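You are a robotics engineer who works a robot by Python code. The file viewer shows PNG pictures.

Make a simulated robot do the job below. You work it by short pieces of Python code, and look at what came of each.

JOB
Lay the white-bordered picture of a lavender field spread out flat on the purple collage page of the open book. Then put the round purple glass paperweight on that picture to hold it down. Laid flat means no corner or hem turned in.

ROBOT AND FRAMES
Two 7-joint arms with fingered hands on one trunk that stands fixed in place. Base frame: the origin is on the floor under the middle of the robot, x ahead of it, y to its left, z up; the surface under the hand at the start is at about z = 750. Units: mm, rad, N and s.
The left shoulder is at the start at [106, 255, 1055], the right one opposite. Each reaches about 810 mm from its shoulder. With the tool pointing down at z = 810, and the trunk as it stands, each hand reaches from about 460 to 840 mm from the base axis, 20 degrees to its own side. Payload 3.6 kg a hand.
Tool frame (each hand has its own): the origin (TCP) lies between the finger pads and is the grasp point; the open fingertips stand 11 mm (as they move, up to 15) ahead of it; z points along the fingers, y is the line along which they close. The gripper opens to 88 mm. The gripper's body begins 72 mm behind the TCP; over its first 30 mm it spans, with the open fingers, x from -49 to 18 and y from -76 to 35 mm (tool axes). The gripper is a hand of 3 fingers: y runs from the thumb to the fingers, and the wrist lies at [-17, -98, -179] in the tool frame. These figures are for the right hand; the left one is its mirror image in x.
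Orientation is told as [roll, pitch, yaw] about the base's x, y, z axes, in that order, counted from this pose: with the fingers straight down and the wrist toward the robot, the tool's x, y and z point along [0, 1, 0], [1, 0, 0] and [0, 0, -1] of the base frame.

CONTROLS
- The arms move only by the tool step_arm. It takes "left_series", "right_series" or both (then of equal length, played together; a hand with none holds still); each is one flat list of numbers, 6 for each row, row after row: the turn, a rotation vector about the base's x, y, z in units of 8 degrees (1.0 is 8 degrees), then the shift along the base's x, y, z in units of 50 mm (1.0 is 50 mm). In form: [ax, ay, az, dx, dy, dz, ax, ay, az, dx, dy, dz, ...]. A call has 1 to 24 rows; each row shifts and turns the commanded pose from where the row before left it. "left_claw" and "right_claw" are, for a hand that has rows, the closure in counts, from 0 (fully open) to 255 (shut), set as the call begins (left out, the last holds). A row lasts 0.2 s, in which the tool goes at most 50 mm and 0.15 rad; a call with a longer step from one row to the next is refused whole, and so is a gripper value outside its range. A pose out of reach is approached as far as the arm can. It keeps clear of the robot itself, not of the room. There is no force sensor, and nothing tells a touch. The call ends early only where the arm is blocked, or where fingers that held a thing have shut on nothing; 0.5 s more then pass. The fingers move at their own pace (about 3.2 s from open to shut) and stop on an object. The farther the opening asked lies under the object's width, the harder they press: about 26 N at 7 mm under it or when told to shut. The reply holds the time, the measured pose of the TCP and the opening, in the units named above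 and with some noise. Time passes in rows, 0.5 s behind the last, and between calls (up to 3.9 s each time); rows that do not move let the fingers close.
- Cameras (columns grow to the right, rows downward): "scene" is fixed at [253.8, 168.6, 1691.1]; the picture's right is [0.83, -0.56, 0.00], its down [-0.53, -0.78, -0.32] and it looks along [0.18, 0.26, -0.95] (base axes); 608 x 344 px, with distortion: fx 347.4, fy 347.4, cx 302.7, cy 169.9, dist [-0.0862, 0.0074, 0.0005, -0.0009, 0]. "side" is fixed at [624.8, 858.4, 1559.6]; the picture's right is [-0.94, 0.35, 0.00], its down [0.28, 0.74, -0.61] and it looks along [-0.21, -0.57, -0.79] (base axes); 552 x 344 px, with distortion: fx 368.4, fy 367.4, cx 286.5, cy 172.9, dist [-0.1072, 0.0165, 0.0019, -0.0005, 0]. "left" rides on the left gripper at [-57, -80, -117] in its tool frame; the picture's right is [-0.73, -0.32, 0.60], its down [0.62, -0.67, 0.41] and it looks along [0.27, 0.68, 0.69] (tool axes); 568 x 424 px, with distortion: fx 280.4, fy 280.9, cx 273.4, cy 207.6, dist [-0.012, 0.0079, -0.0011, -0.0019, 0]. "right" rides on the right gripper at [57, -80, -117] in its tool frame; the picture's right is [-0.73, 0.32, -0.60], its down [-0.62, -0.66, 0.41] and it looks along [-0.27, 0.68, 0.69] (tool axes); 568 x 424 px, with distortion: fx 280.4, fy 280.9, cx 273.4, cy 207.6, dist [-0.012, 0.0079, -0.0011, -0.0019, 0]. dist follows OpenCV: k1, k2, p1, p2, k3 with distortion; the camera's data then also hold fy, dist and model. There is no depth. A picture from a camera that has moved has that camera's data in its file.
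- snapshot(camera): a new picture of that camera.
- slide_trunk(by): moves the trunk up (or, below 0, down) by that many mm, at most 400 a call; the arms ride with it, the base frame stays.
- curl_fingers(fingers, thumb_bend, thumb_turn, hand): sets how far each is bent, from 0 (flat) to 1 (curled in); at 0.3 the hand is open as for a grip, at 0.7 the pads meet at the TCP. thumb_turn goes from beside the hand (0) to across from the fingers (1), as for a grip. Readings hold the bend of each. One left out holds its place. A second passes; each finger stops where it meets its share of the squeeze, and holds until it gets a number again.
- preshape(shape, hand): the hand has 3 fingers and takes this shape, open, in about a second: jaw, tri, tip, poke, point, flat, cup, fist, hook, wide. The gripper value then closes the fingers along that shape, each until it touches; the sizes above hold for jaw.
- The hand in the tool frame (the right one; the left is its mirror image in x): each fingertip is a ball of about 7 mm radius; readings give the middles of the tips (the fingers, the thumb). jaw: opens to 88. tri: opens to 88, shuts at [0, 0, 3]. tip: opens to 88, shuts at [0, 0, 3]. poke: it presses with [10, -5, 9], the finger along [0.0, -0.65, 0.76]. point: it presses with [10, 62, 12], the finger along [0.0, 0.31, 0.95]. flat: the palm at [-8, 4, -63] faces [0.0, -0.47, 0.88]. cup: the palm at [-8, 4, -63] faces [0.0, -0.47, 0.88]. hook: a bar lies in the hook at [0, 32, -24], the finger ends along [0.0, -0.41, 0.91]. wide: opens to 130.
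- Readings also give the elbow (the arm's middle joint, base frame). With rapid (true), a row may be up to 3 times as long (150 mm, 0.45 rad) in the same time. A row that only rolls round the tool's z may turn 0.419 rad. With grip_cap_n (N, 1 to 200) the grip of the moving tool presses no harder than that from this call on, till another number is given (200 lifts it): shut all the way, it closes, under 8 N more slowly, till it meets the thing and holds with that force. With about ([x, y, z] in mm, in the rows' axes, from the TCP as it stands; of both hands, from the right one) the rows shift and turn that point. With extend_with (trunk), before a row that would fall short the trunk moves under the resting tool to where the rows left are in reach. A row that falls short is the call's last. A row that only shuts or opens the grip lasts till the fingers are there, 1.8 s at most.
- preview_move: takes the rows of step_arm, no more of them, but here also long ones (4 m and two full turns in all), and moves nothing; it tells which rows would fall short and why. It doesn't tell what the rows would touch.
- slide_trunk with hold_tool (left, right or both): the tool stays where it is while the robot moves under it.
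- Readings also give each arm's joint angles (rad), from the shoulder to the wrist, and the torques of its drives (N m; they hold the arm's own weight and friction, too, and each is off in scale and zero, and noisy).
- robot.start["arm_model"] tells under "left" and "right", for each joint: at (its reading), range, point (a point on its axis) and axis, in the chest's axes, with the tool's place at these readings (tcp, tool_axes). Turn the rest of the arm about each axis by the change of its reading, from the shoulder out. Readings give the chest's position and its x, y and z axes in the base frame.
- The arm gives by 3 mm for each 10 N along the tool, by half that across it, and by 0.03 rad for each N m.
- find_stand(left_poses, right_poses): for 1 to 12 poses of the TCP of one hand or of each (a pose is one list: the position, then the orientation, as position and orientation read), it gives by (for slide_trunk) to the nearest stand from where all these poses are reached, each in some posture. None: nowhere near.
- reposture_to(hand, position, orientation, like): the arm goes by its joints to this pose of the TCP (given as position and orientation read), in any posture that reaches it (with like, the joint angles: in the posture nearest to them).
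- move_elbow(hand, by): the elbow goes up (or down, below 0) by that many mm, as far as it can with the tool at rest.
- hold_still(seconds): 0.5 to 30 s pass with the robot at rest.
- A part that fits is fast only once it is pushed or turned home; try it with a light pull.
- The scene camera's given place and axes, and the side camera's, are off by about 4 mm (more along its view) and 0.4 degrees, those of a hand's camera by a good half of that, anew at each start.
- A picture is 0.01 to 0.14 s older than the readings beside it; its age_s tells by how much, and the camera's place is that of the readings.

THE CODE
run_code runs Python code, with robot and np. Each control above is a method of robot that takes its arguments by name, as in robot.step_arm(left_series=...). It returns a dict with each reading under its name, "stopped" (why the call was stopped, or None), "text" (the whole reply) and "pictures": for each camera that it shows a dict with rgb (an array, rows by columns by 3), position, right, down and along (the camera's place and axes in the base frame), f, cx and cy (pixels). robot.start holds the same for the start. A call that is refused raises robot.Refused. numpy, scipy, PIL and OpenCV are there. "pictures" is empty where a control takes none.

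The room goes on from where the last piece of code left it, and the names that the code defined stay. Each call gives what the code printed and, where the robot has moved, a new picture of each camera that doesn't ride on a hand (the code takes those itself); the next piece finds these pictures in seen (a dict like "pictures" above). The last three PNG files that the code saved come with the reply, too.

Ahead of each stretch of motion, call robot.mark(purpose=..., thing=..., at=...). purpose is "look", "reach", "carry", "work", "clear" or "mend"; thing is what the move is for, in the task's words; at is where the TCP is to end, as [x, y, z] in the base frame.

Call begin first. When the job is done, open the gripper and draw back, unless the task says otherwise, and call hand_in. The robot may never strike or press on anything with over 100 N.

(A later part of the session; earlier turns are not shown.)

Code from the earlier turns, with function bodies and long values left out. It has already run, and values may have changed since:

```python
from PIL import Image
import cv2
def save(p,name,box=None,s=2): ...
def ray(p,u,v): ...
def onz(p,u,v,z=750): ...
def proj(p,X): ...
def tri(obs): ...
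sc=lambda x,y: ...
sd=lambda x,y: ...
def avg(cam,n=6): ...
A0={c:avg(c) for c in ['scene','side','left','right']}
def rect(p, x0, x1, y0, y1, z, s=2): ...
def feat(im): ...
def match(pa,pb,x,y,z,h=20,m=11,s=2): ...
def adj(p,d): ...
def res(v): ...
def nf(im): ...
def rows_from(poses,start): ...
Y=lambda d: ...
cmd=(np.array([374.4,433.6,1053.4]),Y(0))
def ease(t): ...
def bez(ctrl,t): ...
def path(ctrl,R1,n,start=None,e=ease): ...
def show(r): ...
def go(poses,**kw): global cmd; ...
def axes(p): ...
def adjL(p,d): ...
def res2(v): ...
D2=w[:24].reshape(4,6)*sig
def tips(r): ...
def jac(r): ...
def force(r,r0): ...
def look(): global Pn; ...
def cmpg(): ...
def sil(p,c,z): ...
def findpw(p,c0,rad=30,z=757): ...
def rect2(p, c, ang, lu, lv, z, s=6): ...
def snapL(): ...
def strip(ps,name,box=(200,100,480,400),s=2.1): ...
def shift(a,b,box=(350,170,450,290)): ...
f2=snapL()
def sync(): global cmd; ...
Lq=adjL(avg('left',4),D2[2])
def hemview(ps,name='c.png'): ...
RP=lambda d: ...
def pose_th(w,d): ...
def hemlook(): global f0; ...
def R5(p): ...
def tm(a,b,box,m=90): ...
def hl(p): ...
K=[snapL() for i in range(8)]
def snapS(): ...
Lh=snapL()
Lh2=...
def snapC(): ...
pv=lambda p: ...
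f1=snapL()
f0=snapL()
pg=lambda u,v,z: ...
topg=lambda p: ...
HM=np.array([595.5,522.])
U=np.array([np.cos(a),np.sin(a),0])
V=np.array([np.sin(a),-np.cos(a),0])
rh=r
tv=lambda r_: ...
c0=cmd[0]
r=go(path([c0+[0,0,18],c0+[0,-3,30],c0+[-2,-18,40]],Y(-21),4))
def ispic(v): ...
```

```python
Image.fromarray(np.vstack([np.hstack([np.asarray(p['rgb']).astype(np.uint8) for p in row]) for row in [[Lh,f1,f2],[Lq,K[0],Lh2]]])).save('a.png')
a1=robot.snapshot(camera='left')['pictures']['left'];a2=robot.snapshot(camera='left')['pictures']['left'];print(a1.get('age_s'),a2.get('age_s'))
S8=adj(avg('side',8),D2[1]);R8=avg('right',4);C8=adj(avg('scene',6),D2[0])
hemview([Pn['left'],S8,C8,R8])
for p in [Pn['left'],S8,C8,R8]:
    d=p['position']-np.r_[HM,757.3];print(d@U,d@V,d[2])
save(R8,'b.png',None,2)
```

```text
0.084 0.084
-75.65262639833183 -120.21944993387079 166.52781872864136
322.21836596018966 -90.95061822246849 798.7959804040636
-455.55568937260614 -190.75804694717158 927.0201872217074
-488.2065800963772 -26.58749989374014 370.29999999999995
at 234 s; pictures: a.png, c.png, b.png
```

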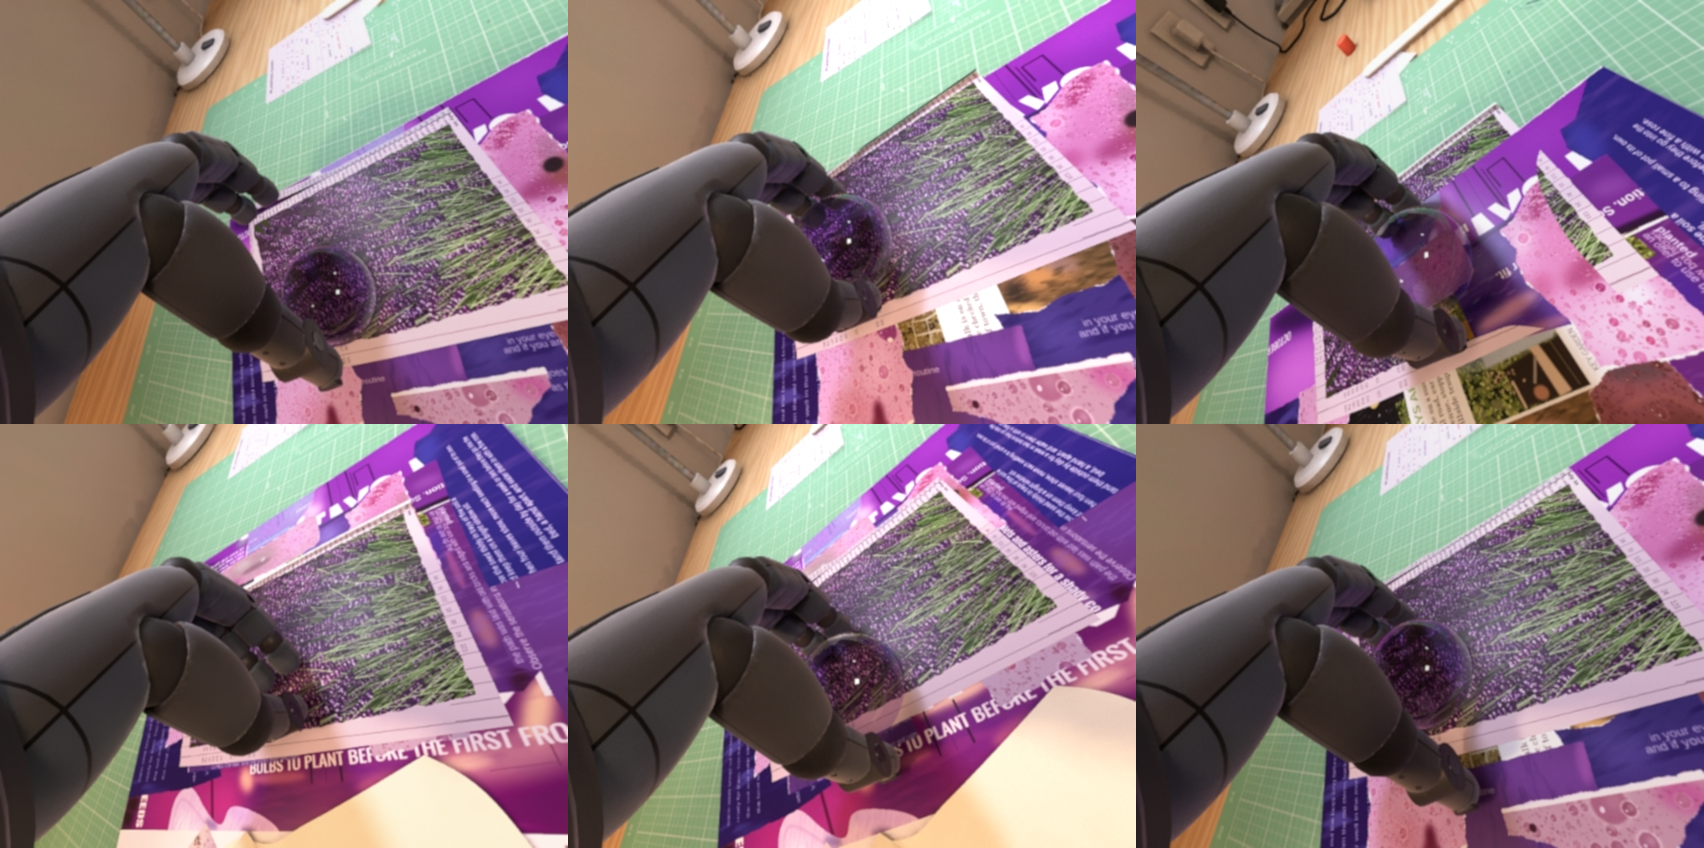

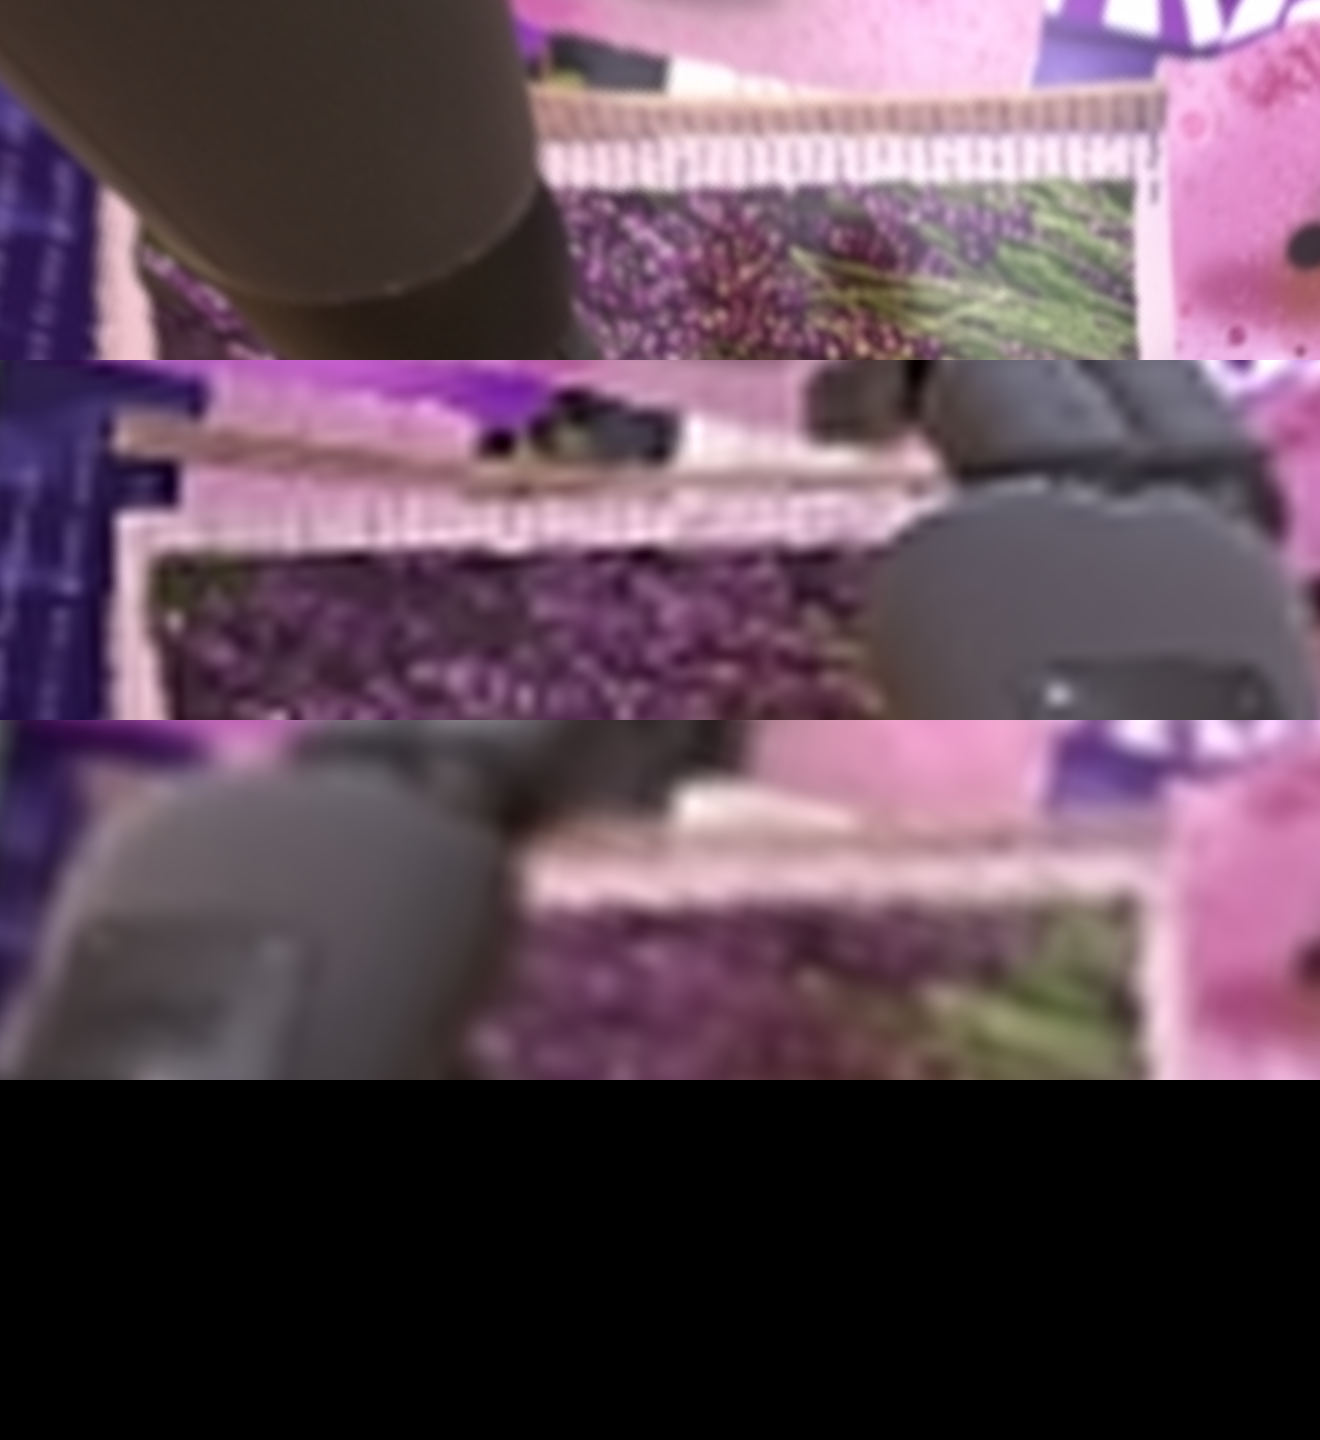

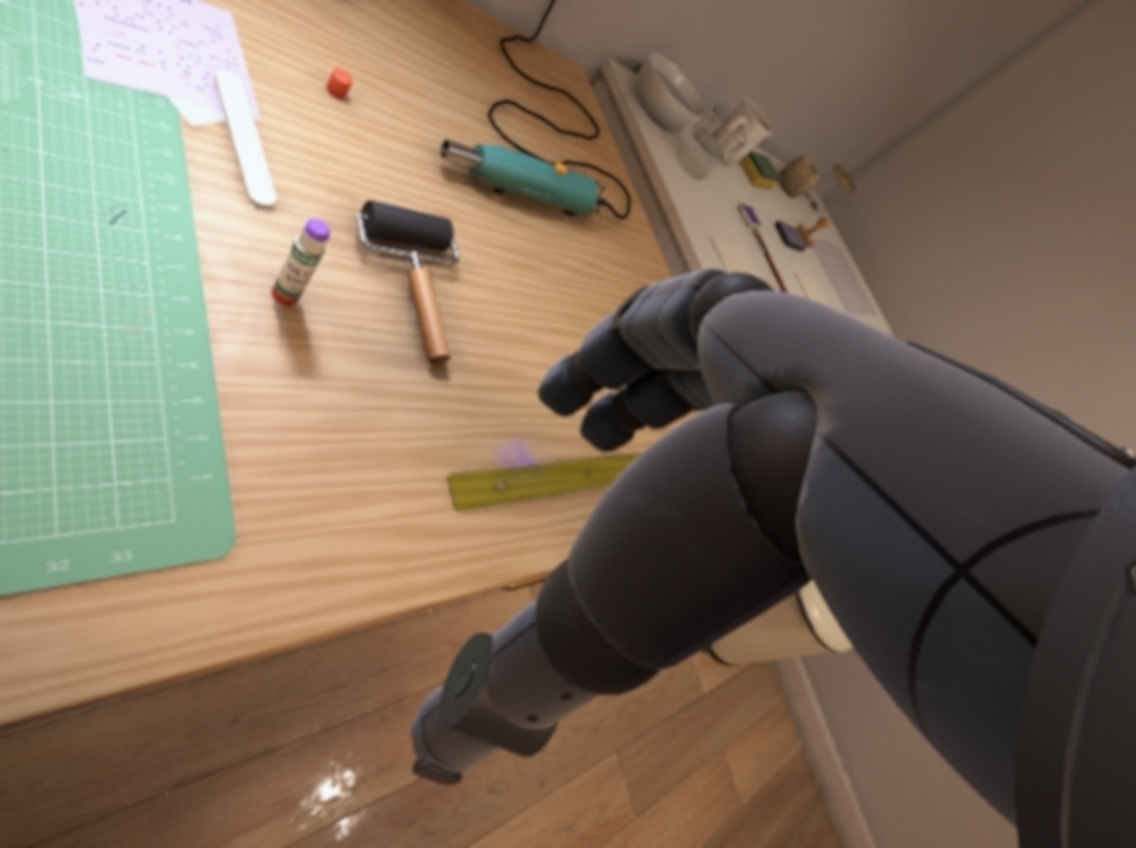

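```python
Q=np.r_[HM,766.2]-46.3*V+5*U
robot.mark(purpose='mend',thing='lavender picture: press the raised hem flat',at=list(map(float,Q)))
r=go(path([Q-5*V+[0,0,22],Q-3*V+[0,0,8],Q],RP(0),6));tv(r);print('F',force(r,rh))
hemlook()
```

```text
cmd [554.  543.2 766.2]
stopped None
time_s 235.2
left_position [553.1, 543.3, 766.1]
left_orientation [0.003, -0.002, -0.362]
left_gripper_width 84.0
left_bend [0.3, 0.1, 0.98]
left_fingertips [[-9.6, 51.5, 2.8], [9.8, 50.5, 2.6], [0.1, -51.7, 0.6]]
left_joint angles [-0.84, 1.88, 0.503, 1.358, 2.412, -0.503, -0.836]
left_joint torques [13.07, 10.02, 6.78, -1.49, 0.03, 0.51, 0.1]
left_elbow [214.9, 550.3, 1085.9]
chest position [90.2, 1.1, 1058.9]
tips v [  4.3   3.3 -98.9] u [-4.7 14.7  4.7] z [763.4 763.6 765.4]
F [ 1.6 -0.9 -1.5]
at 235 s; pictures: scene, side, a.png, c.png
```

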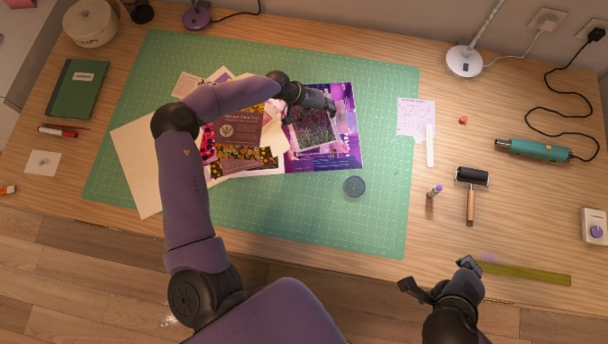

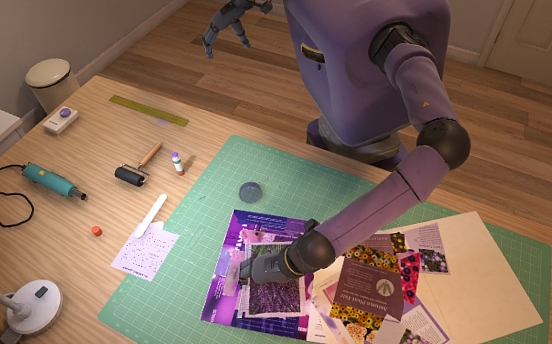

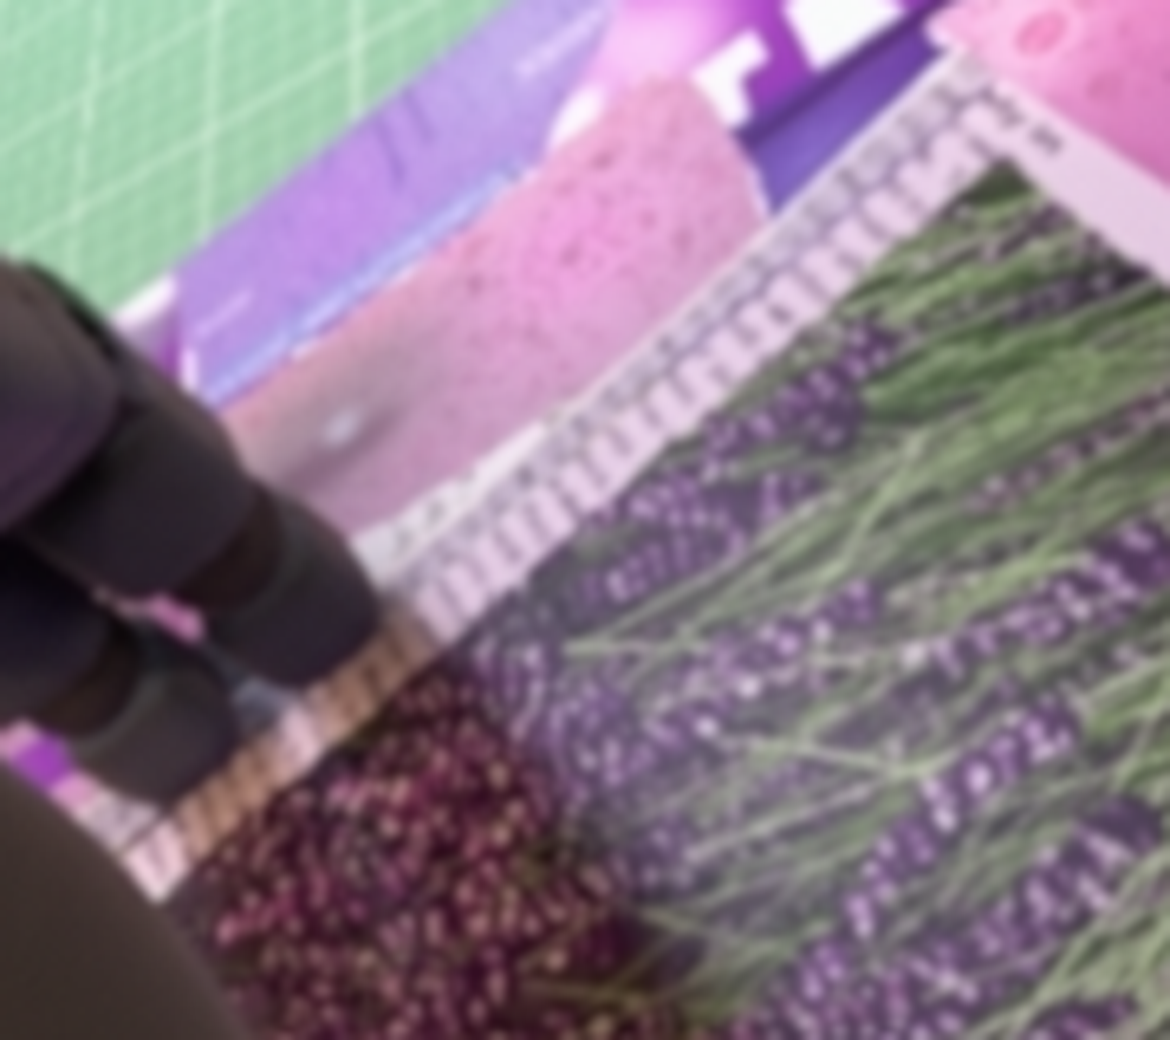

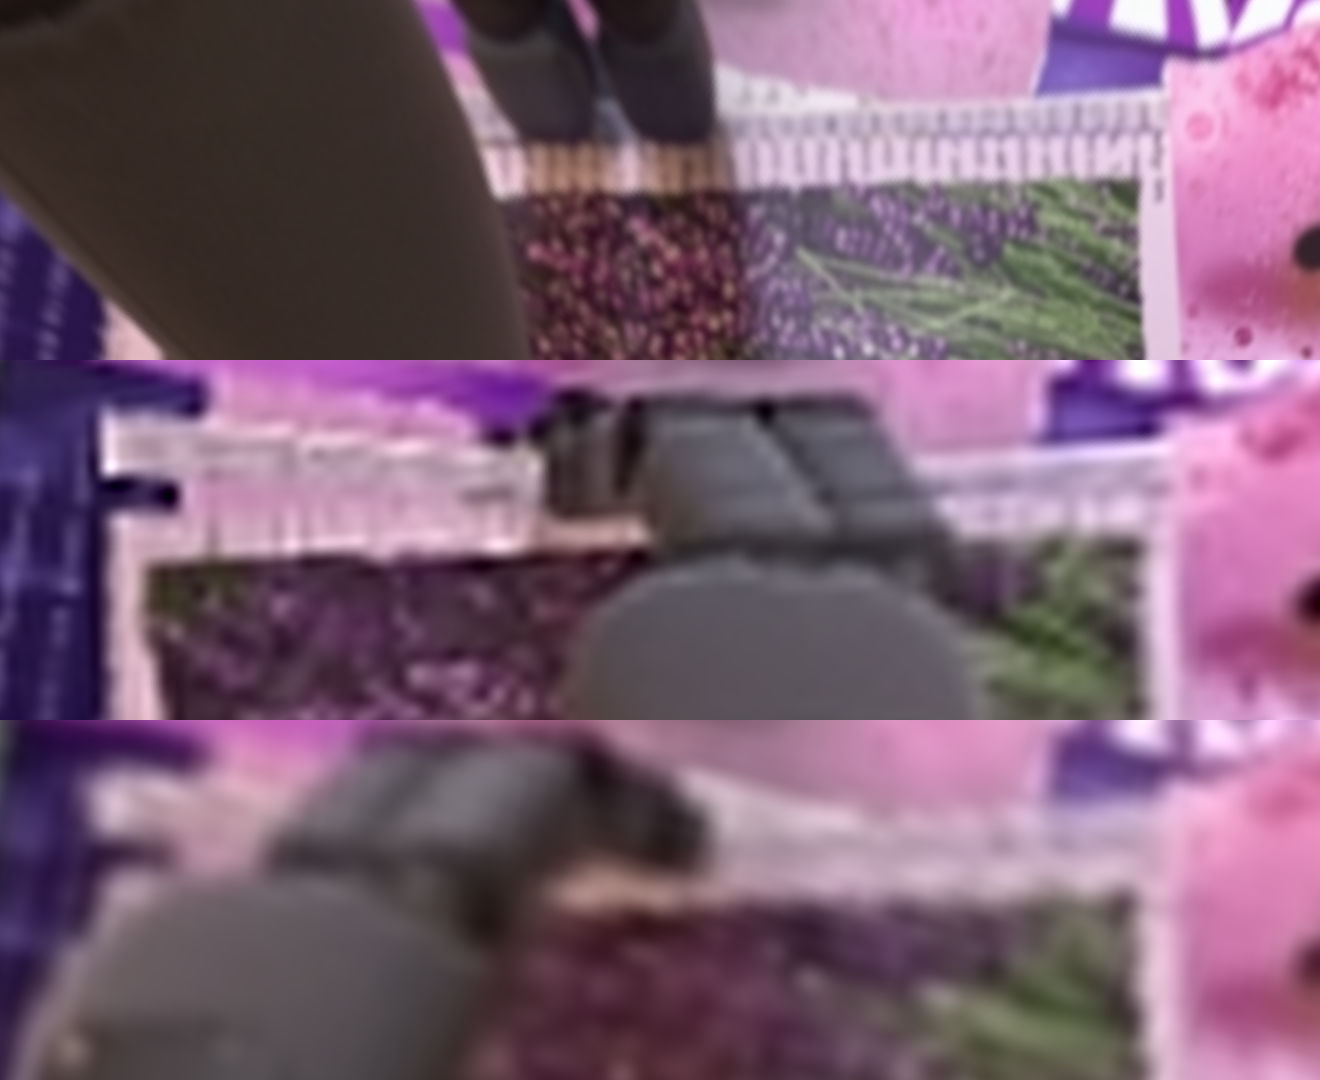

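```python
c0=cmd[0]+[0,0,-1.6]
r=go([(c0,cmd[1])]*2);tv(r);print('F',force(r,rh))
fp=snapL()
robot.mark(purpose='reach',thing='round purple glass paperweight',at=[521,305,764])
r=go(path([c0+[0,0,18],c0+[0,-3,32],c0+[-4,-28,43]],Y(-21),5))
hemlook();hemview([fp,f0,adj(avg('side',4),D2[1])])
```

```text
cmd [554.  543.2 764.6]
stopped None
time_s 235.7
left_position [553.5, 544.5, 764.7]
left_orientation [0.005, -0.004, -0.362]
left_gripper_width 84.0
left_bend [0.3, 0.1, 0.98]
left_fingertips [[-10.8, 51.9, 3.0], [10.9, 52.3, 2.4], [0.1, -51.7, 0.6]]
left_joint angles [-0.843, 1.878, 0.506, 1.36, 2.414, -0.499, -0.84]
left_joint torques [10.81, 8.35, 6.49, -1.25, 0.04, 0.26, 0.01]
left_elbow [213.7, 546.8, 1084.8]
chest position [90.0, 1.0, 1058.9]
tips v [  4.7   5.  -99. ] u [-4.6 17.1  6. ] z [761.9 762.6 763.9]
F [ 2.4 -0.8  0.6]
cmd [550.  515.2 807.6]
stopped None
time_s 237.1
left_position [548.9, 514.3, 808.7]
left_orientation [0.005, 0.0, -0.364]
left_gripper_width 84.0
left_bend [0.3, 0.1, 0.98]
left_fingertips [[-10.8, 51.9, 3.0], [10.9, 52.3, 2.4], [0.1, -51.7, 0.6]]
left_joint angles [-0.503, 1.892, 0.26, 1.531, 2.243, -0.506, -0.599]
left_joint torques [11.99, 12.7, 7.86, -1.86, 0.08, 0.44, 0.03]
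left_elbow [195.8, 546.3, 1113.2]
chest position [91.0, 2.2, 1058.8]
at 237 s; pictures: scene, side, a.png, c.png
```

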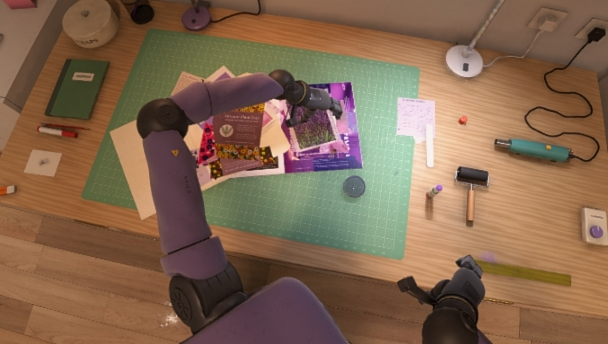

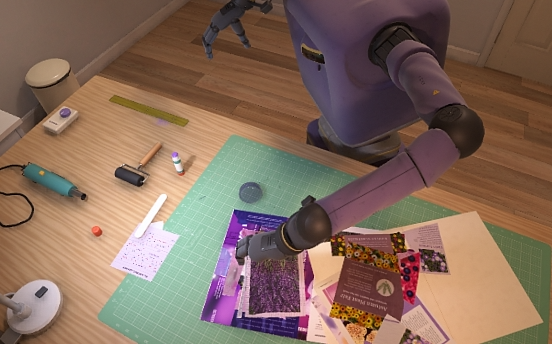

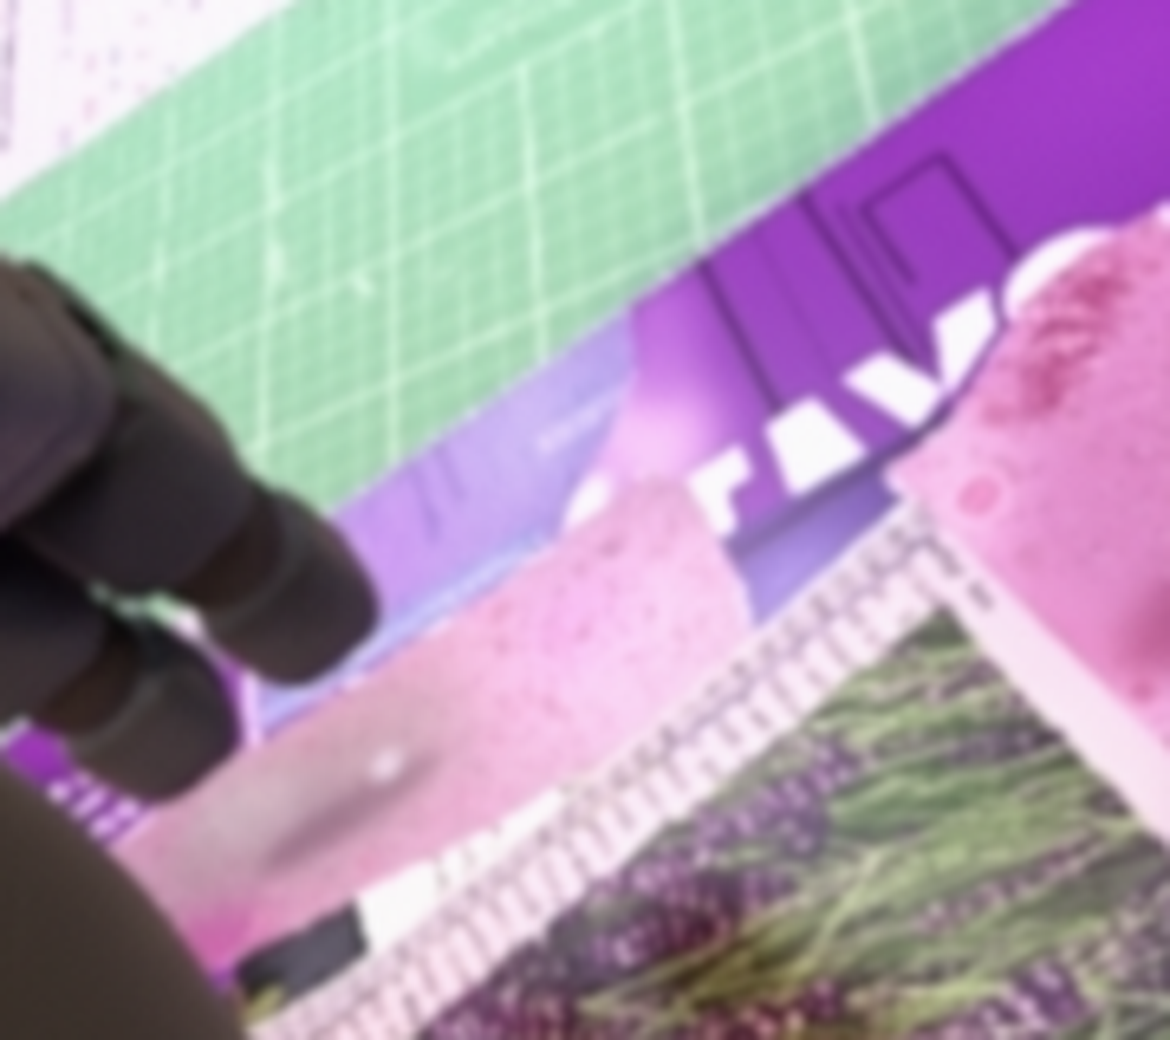

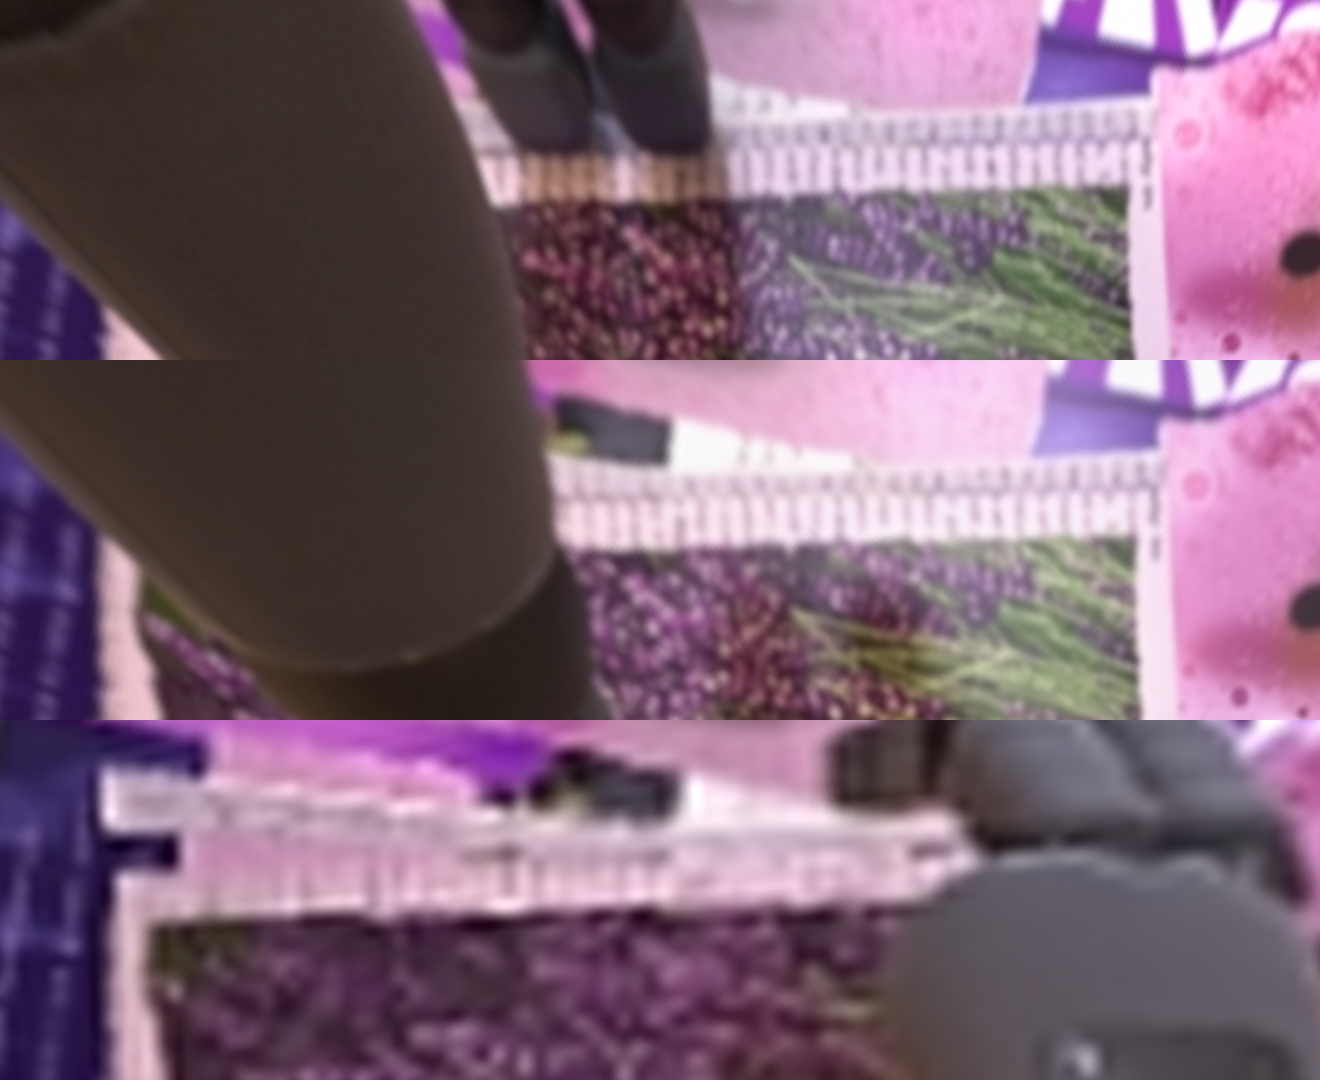

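```python
PicRef=f0
ps=path([(540,440,825),(521,305,835),(520.5,305,800),(520.5,305,764.2)],Y(-21),12)
print(robot.preview_move(left_series=rows_from(ps,cmd))['text'][:120])
print(np.array([p[0] for p in ps]))
ps=path([(540,440,822),(520.5,305,830),(520.5,305,806)],Y(-21),9,e=lambda t:np.interp(t,[0,.11,.22,.5,.78,1],[0,.04,.14,.47,.8,1]))
ps+=[(np.array([520.5,305,z]),Y(-21)) for z in (790,776,767.5,764.2)]
print(np.array([p[0] for p in ps]))
r=go(ps,left_claw=25);rg=r
look()
cc,s_,im=findpw(Pn['left'],(521,305),8,753.7);print(cc,s_,tips(r))
Image.fromarray(np.hstack([pv(Pn['scene']),pv(Pn['side'])])).save('b.png')
```

```text
every row is in reach
left fingertips at the last pose, as now bent (base frame): [[565.0, 278.0, 762.0], [573.0, 296.0,
[[549.2 509.1 809. ]
 [546.8 491.2 812.5]
 [542.8 462.2 816.9]
 [537.7 425.2 820.4]
 [532.3 386.2 821.1]
 [527.4 351.9 817.6]
 [523.8 327.1 809.6]
 [521.8 312.9 798.3]
 [520.8 306.9 785.8]
 [520.5 305.2 774.7]
 [520.5 305.  767. ]
 [520.5 305.  764.2]]
[[548.8 505.6 809.3]
 [545.2 479.9 813.3]
 [540.3 444.  817.5]
 [535.1 407.5 820.2]
 [530.2 372.9 821.3]
 [525.9 342.8 820.3]
 [522.7 320.  816.9]
 [521.1 308.9 812.3]
 [520.5 305.  806. ]
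 [520.5 305.  790. ]
 [520.5 305.  776. ]
 [520.5 305.  767.5]
 [520.5 305.  764.2]]
cmd [520.5 305.  764.2]
stopped None
time_s 241.1
left_position [520.3, 306.7, 764.4]
left_orientation [0.005, 0.0, -0.362]
left_gripper_width 79.9
left_bend [0.34, 0.33, 0.98]
left_fingertips [[-10.3, 47.2, 4.0], [10.3, 46.6, 3.8], [0.0, -48.0, 1.7]]
left_joint angles [-0.813, 2.1, 0.508, 2.072, 0.768, -0.473, 1.141]
left_joint torques [12.97, 7.15, 6.84, -0.62, -0.17, 0.42, 0.04]
left_elbow [264.6, 514.8, 1118.4]
chest position [89.6, 0.8, 1059.0]
[522. 307.] 0.38827214 [[560.8 280.4 760.3]
 [567.5 299.8 760.7]
 [475.4 323.7 762.7]]
at 241 s; pictures: scene, side, a.png, b.png
```

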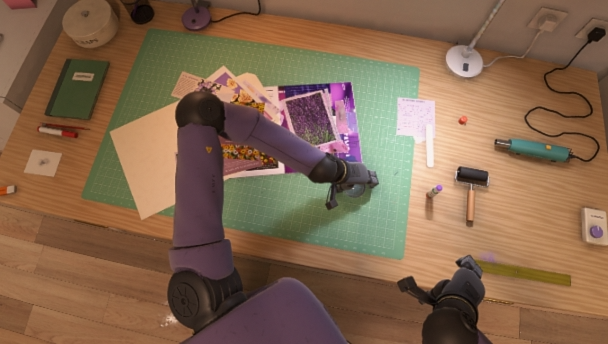

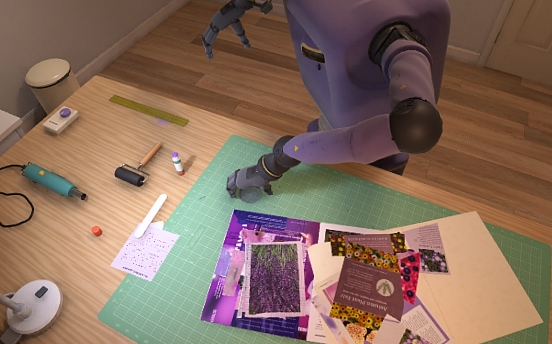

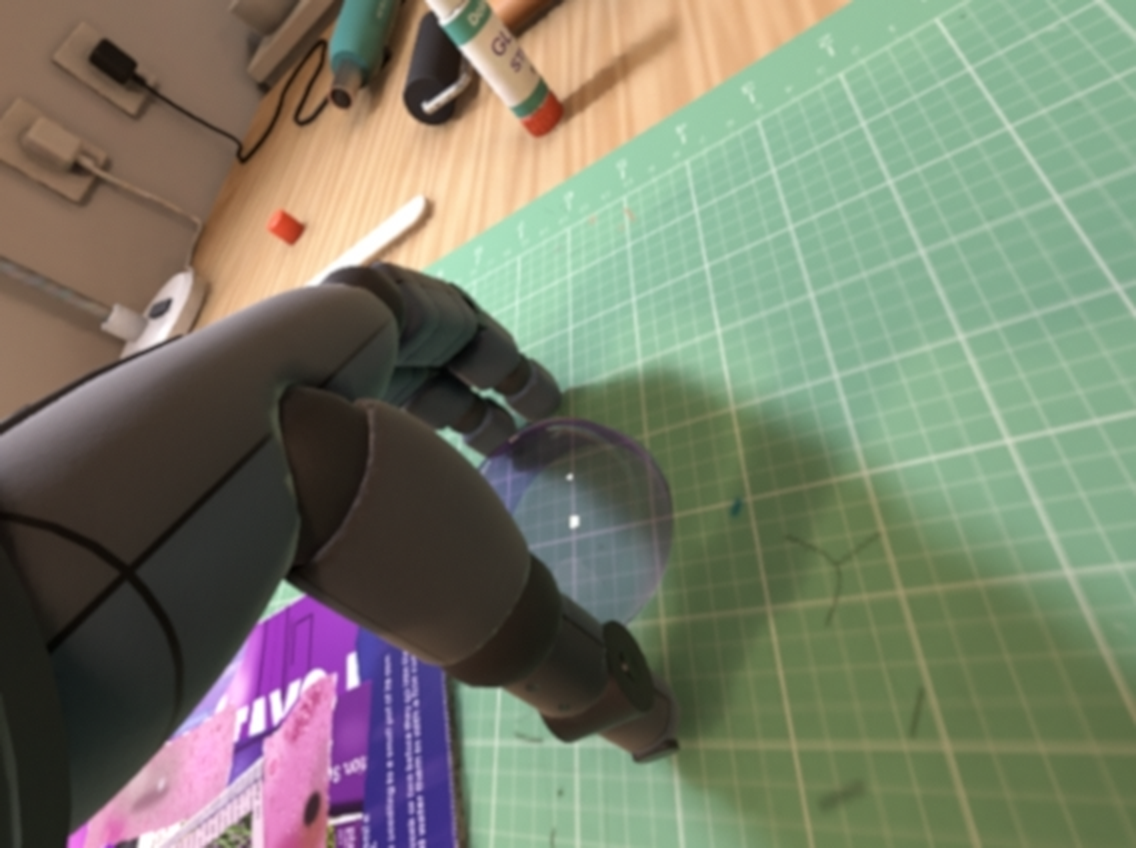

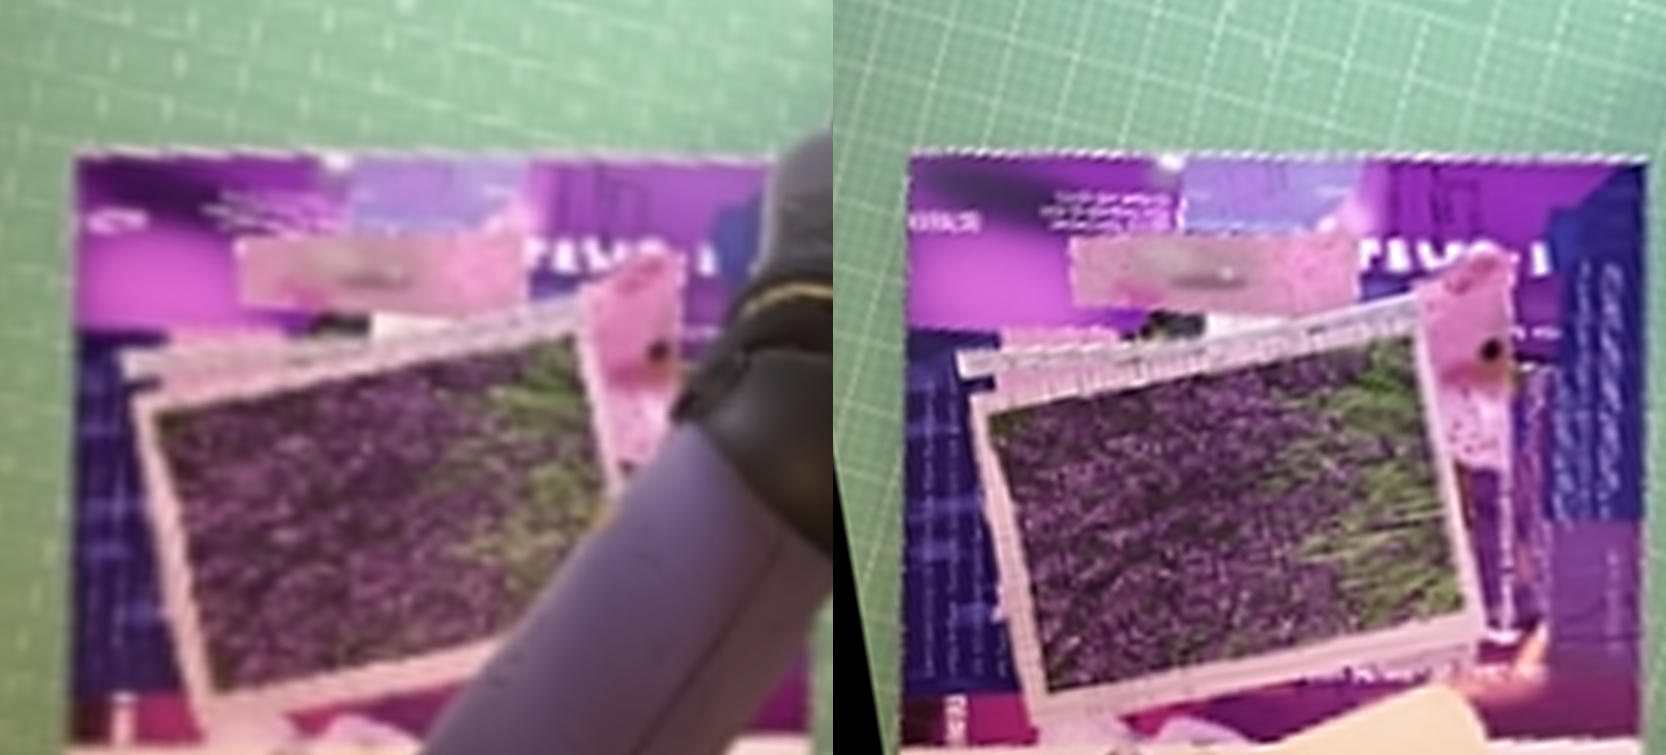

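```python
Sref=adj(avg('side',6),D2[1])
r=go([cmd]*8,left_claw=255,grip_cap_n=200);G0=snapL()
if r['left_gripper_width']<53:
    robot.mark(purpose='carry',thing='round purple glass paperweight',at=[564,465,767])
    r=go(path([(520.5,305,774),(522,311,780)],Y(-21),3))
look();cmpg()
```

```text
cmd [520.5 305.  764.2]
stopped None
time_s 244.1
left_position [520.0, 306.8, 764.9]
left_orientation [0.005, 0.002, -0.364]
left_gripper_width 50.0
left_bend [0.45, 0.48, 1.0]
left_fingertips [[-10.6, 34.8, 2.9], [10.3, 35.4, 2.7], [0.6, -34.4, 2.7]]
left_joint angles [-0.81, 2.101, 0.504, 2.07, 0.773, -0.473, 1.138]
left_joint torques [12.99, 6.43, 6.7, -0.41, -0.21, 0.44, 0.07]
left_elbow [263.8, 515.6, 1122.4]
chest position [89.3, 0.8, 1059.0]
cmd [522. 311. 780.]
stopped None
time_s 245.2
left_position [521.7, 311.7, 781.2]
left_orientation [0.003, 0.0, -0.364]
left_gripper_width 49.9
left_bend [0.45, 0.48, 1.0]
left_fingertips [[-10.6, 34.8, 2.9], [10.3, 35.4, 2.7], [0.6, -34.4, 2.7]]
left_joint angles [-0.719, 2.101, 0.447, 2.079, 0.855, -0.456, 1.077]
left_joint torques [14.89, 7.98, 7.37, -0.38, -0.18, 0.4, 0.03]
left_elbow [259.7, 518.3, 1132.3]
chest position [89.7, 0.9, 1058.9]
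at 245 s; pictures: scene, side, a.png, b.png, c.png
```

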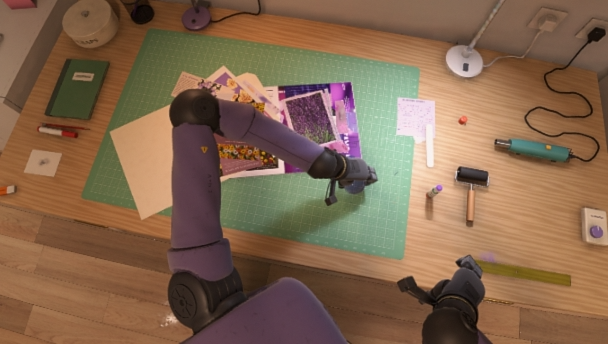

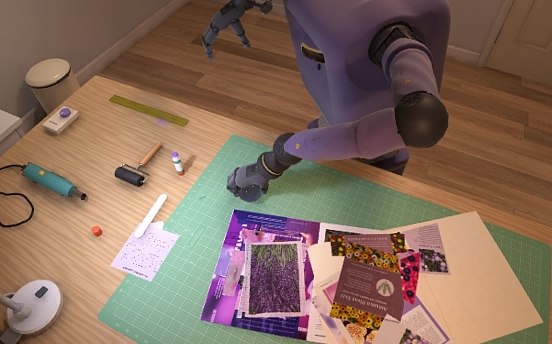

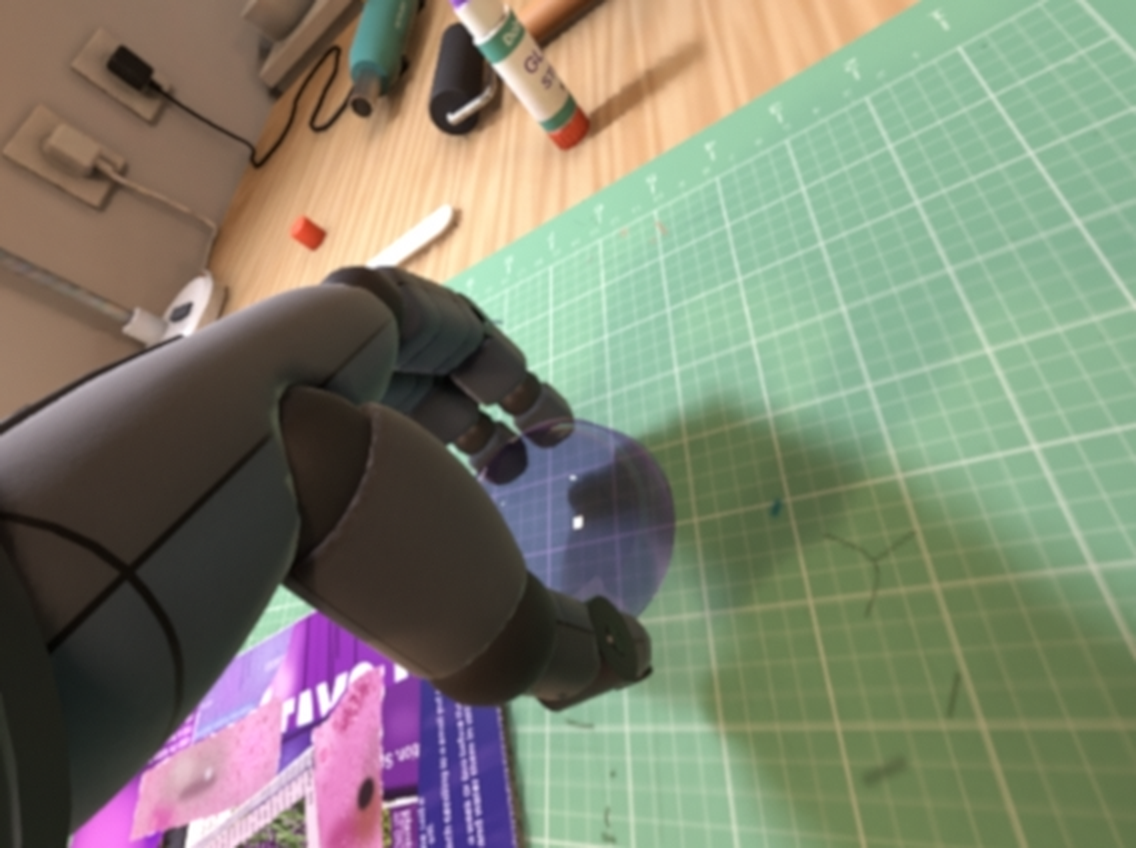

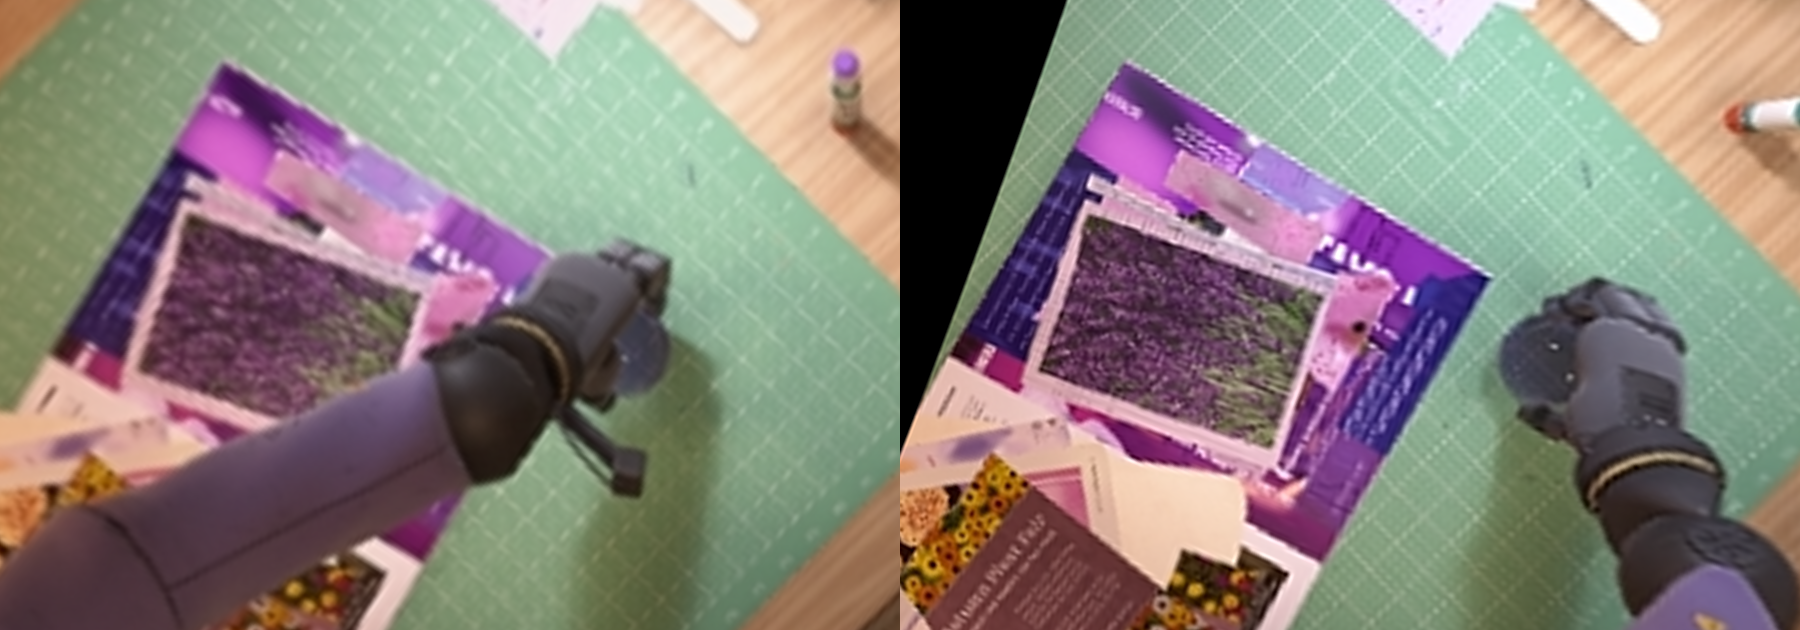

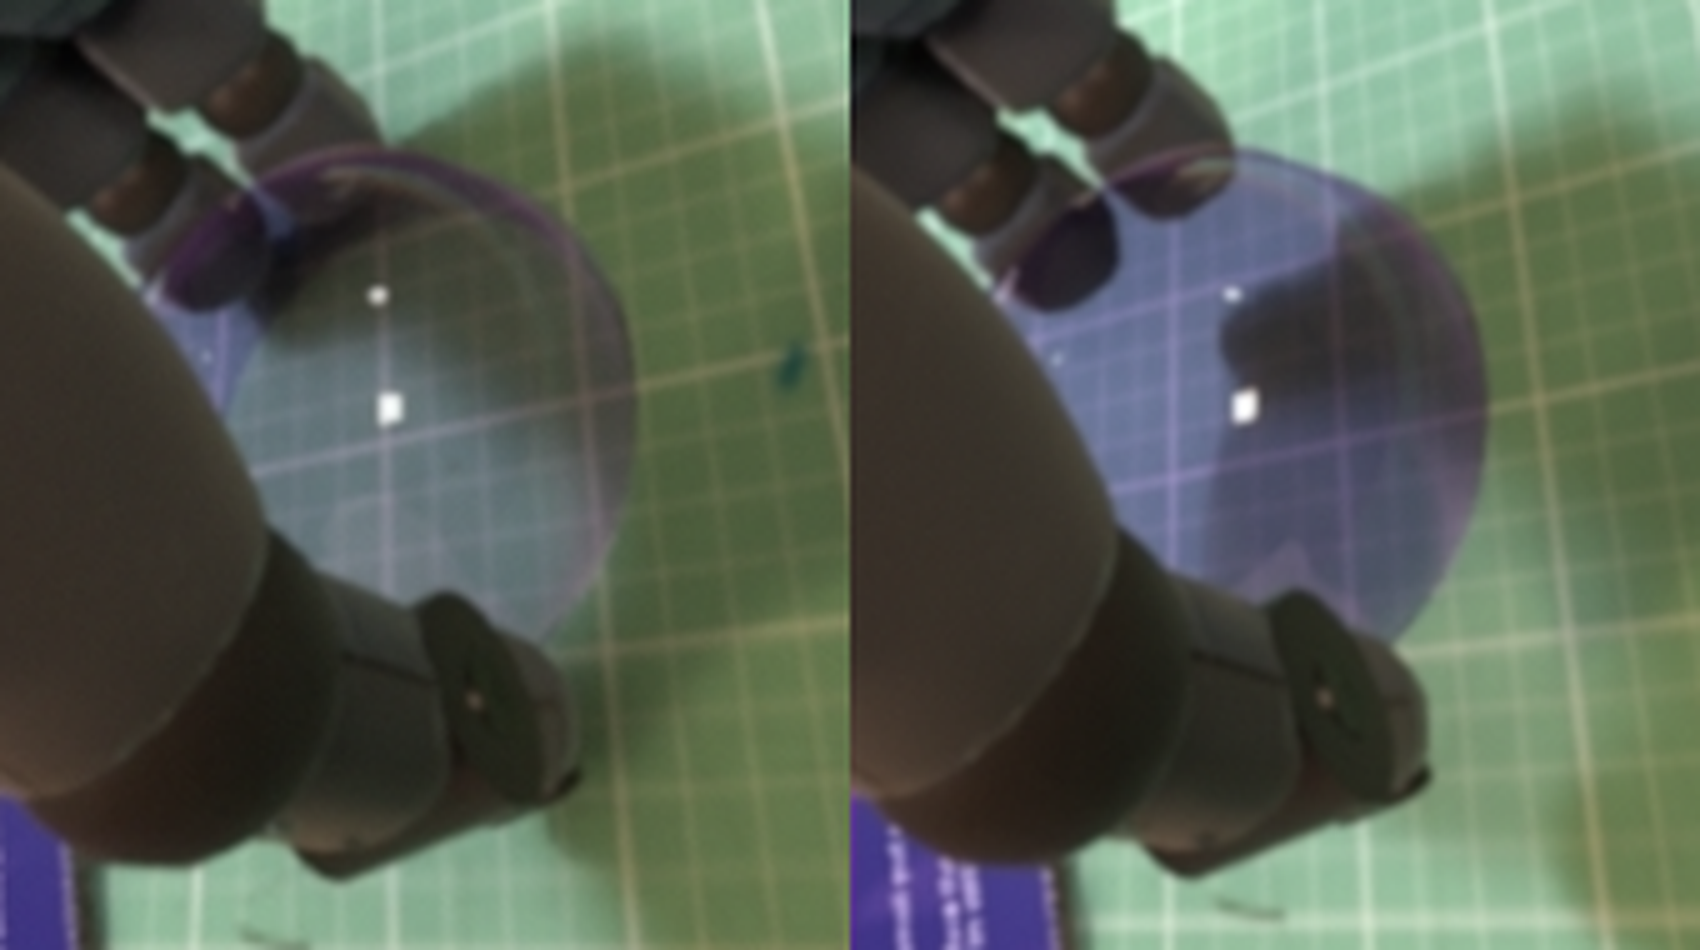

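```python
WT=np.array([563.5,465.])
r=go(path([(528,340,800),(WT[0],WT[1],805),(WT[0],WT[1],771.5)],Y(-21),10));rh=r
look()
def cornerview(p,c=(563.5,465),z=757.):
    im=rect2(p,c,71,(-70,70),(-70,70),z,5).copy();return im
im=cornerview(Pn['left']);im2=cornerview(PicRef)
for i_ in (im,im2): cv2.circle(i_,(350,350),150,(255,255,0),1);cv2.circle(i_,(350,350),3,(255,255,0),-1)
Image.fromarray(np.hstack([im,im2])).save('c.png')
```

```text
cmd [563.5 465.  771.5]
stopped None
time_s 247.4
left_position [563.1, 466.5, 771.0]
left_orientation [0.006, 0.006, -0.365]
left_gripper_width 49.9
left_bend [0.45, 0.49, 1.0]
left_fingertips [[-10.6, 34.8, 2.9], [10.3, 35.4, 2.7], [0.6, -34.4, 2.7]]
left_joint angles [-0.651, 2.423, -0.161, 1.588, 0.96, 0.323, 1.15]
left_joint torques [17.28, 8.73, 3.99, -3.54, 0.18, 0.37, 0.02]
left_elbow [303.6, 461.5, 1183.0]
chest position [90.1, 1.1, 1058.5]
at 247 s; pictures: scene, side, a.png, b.png, c.png
```

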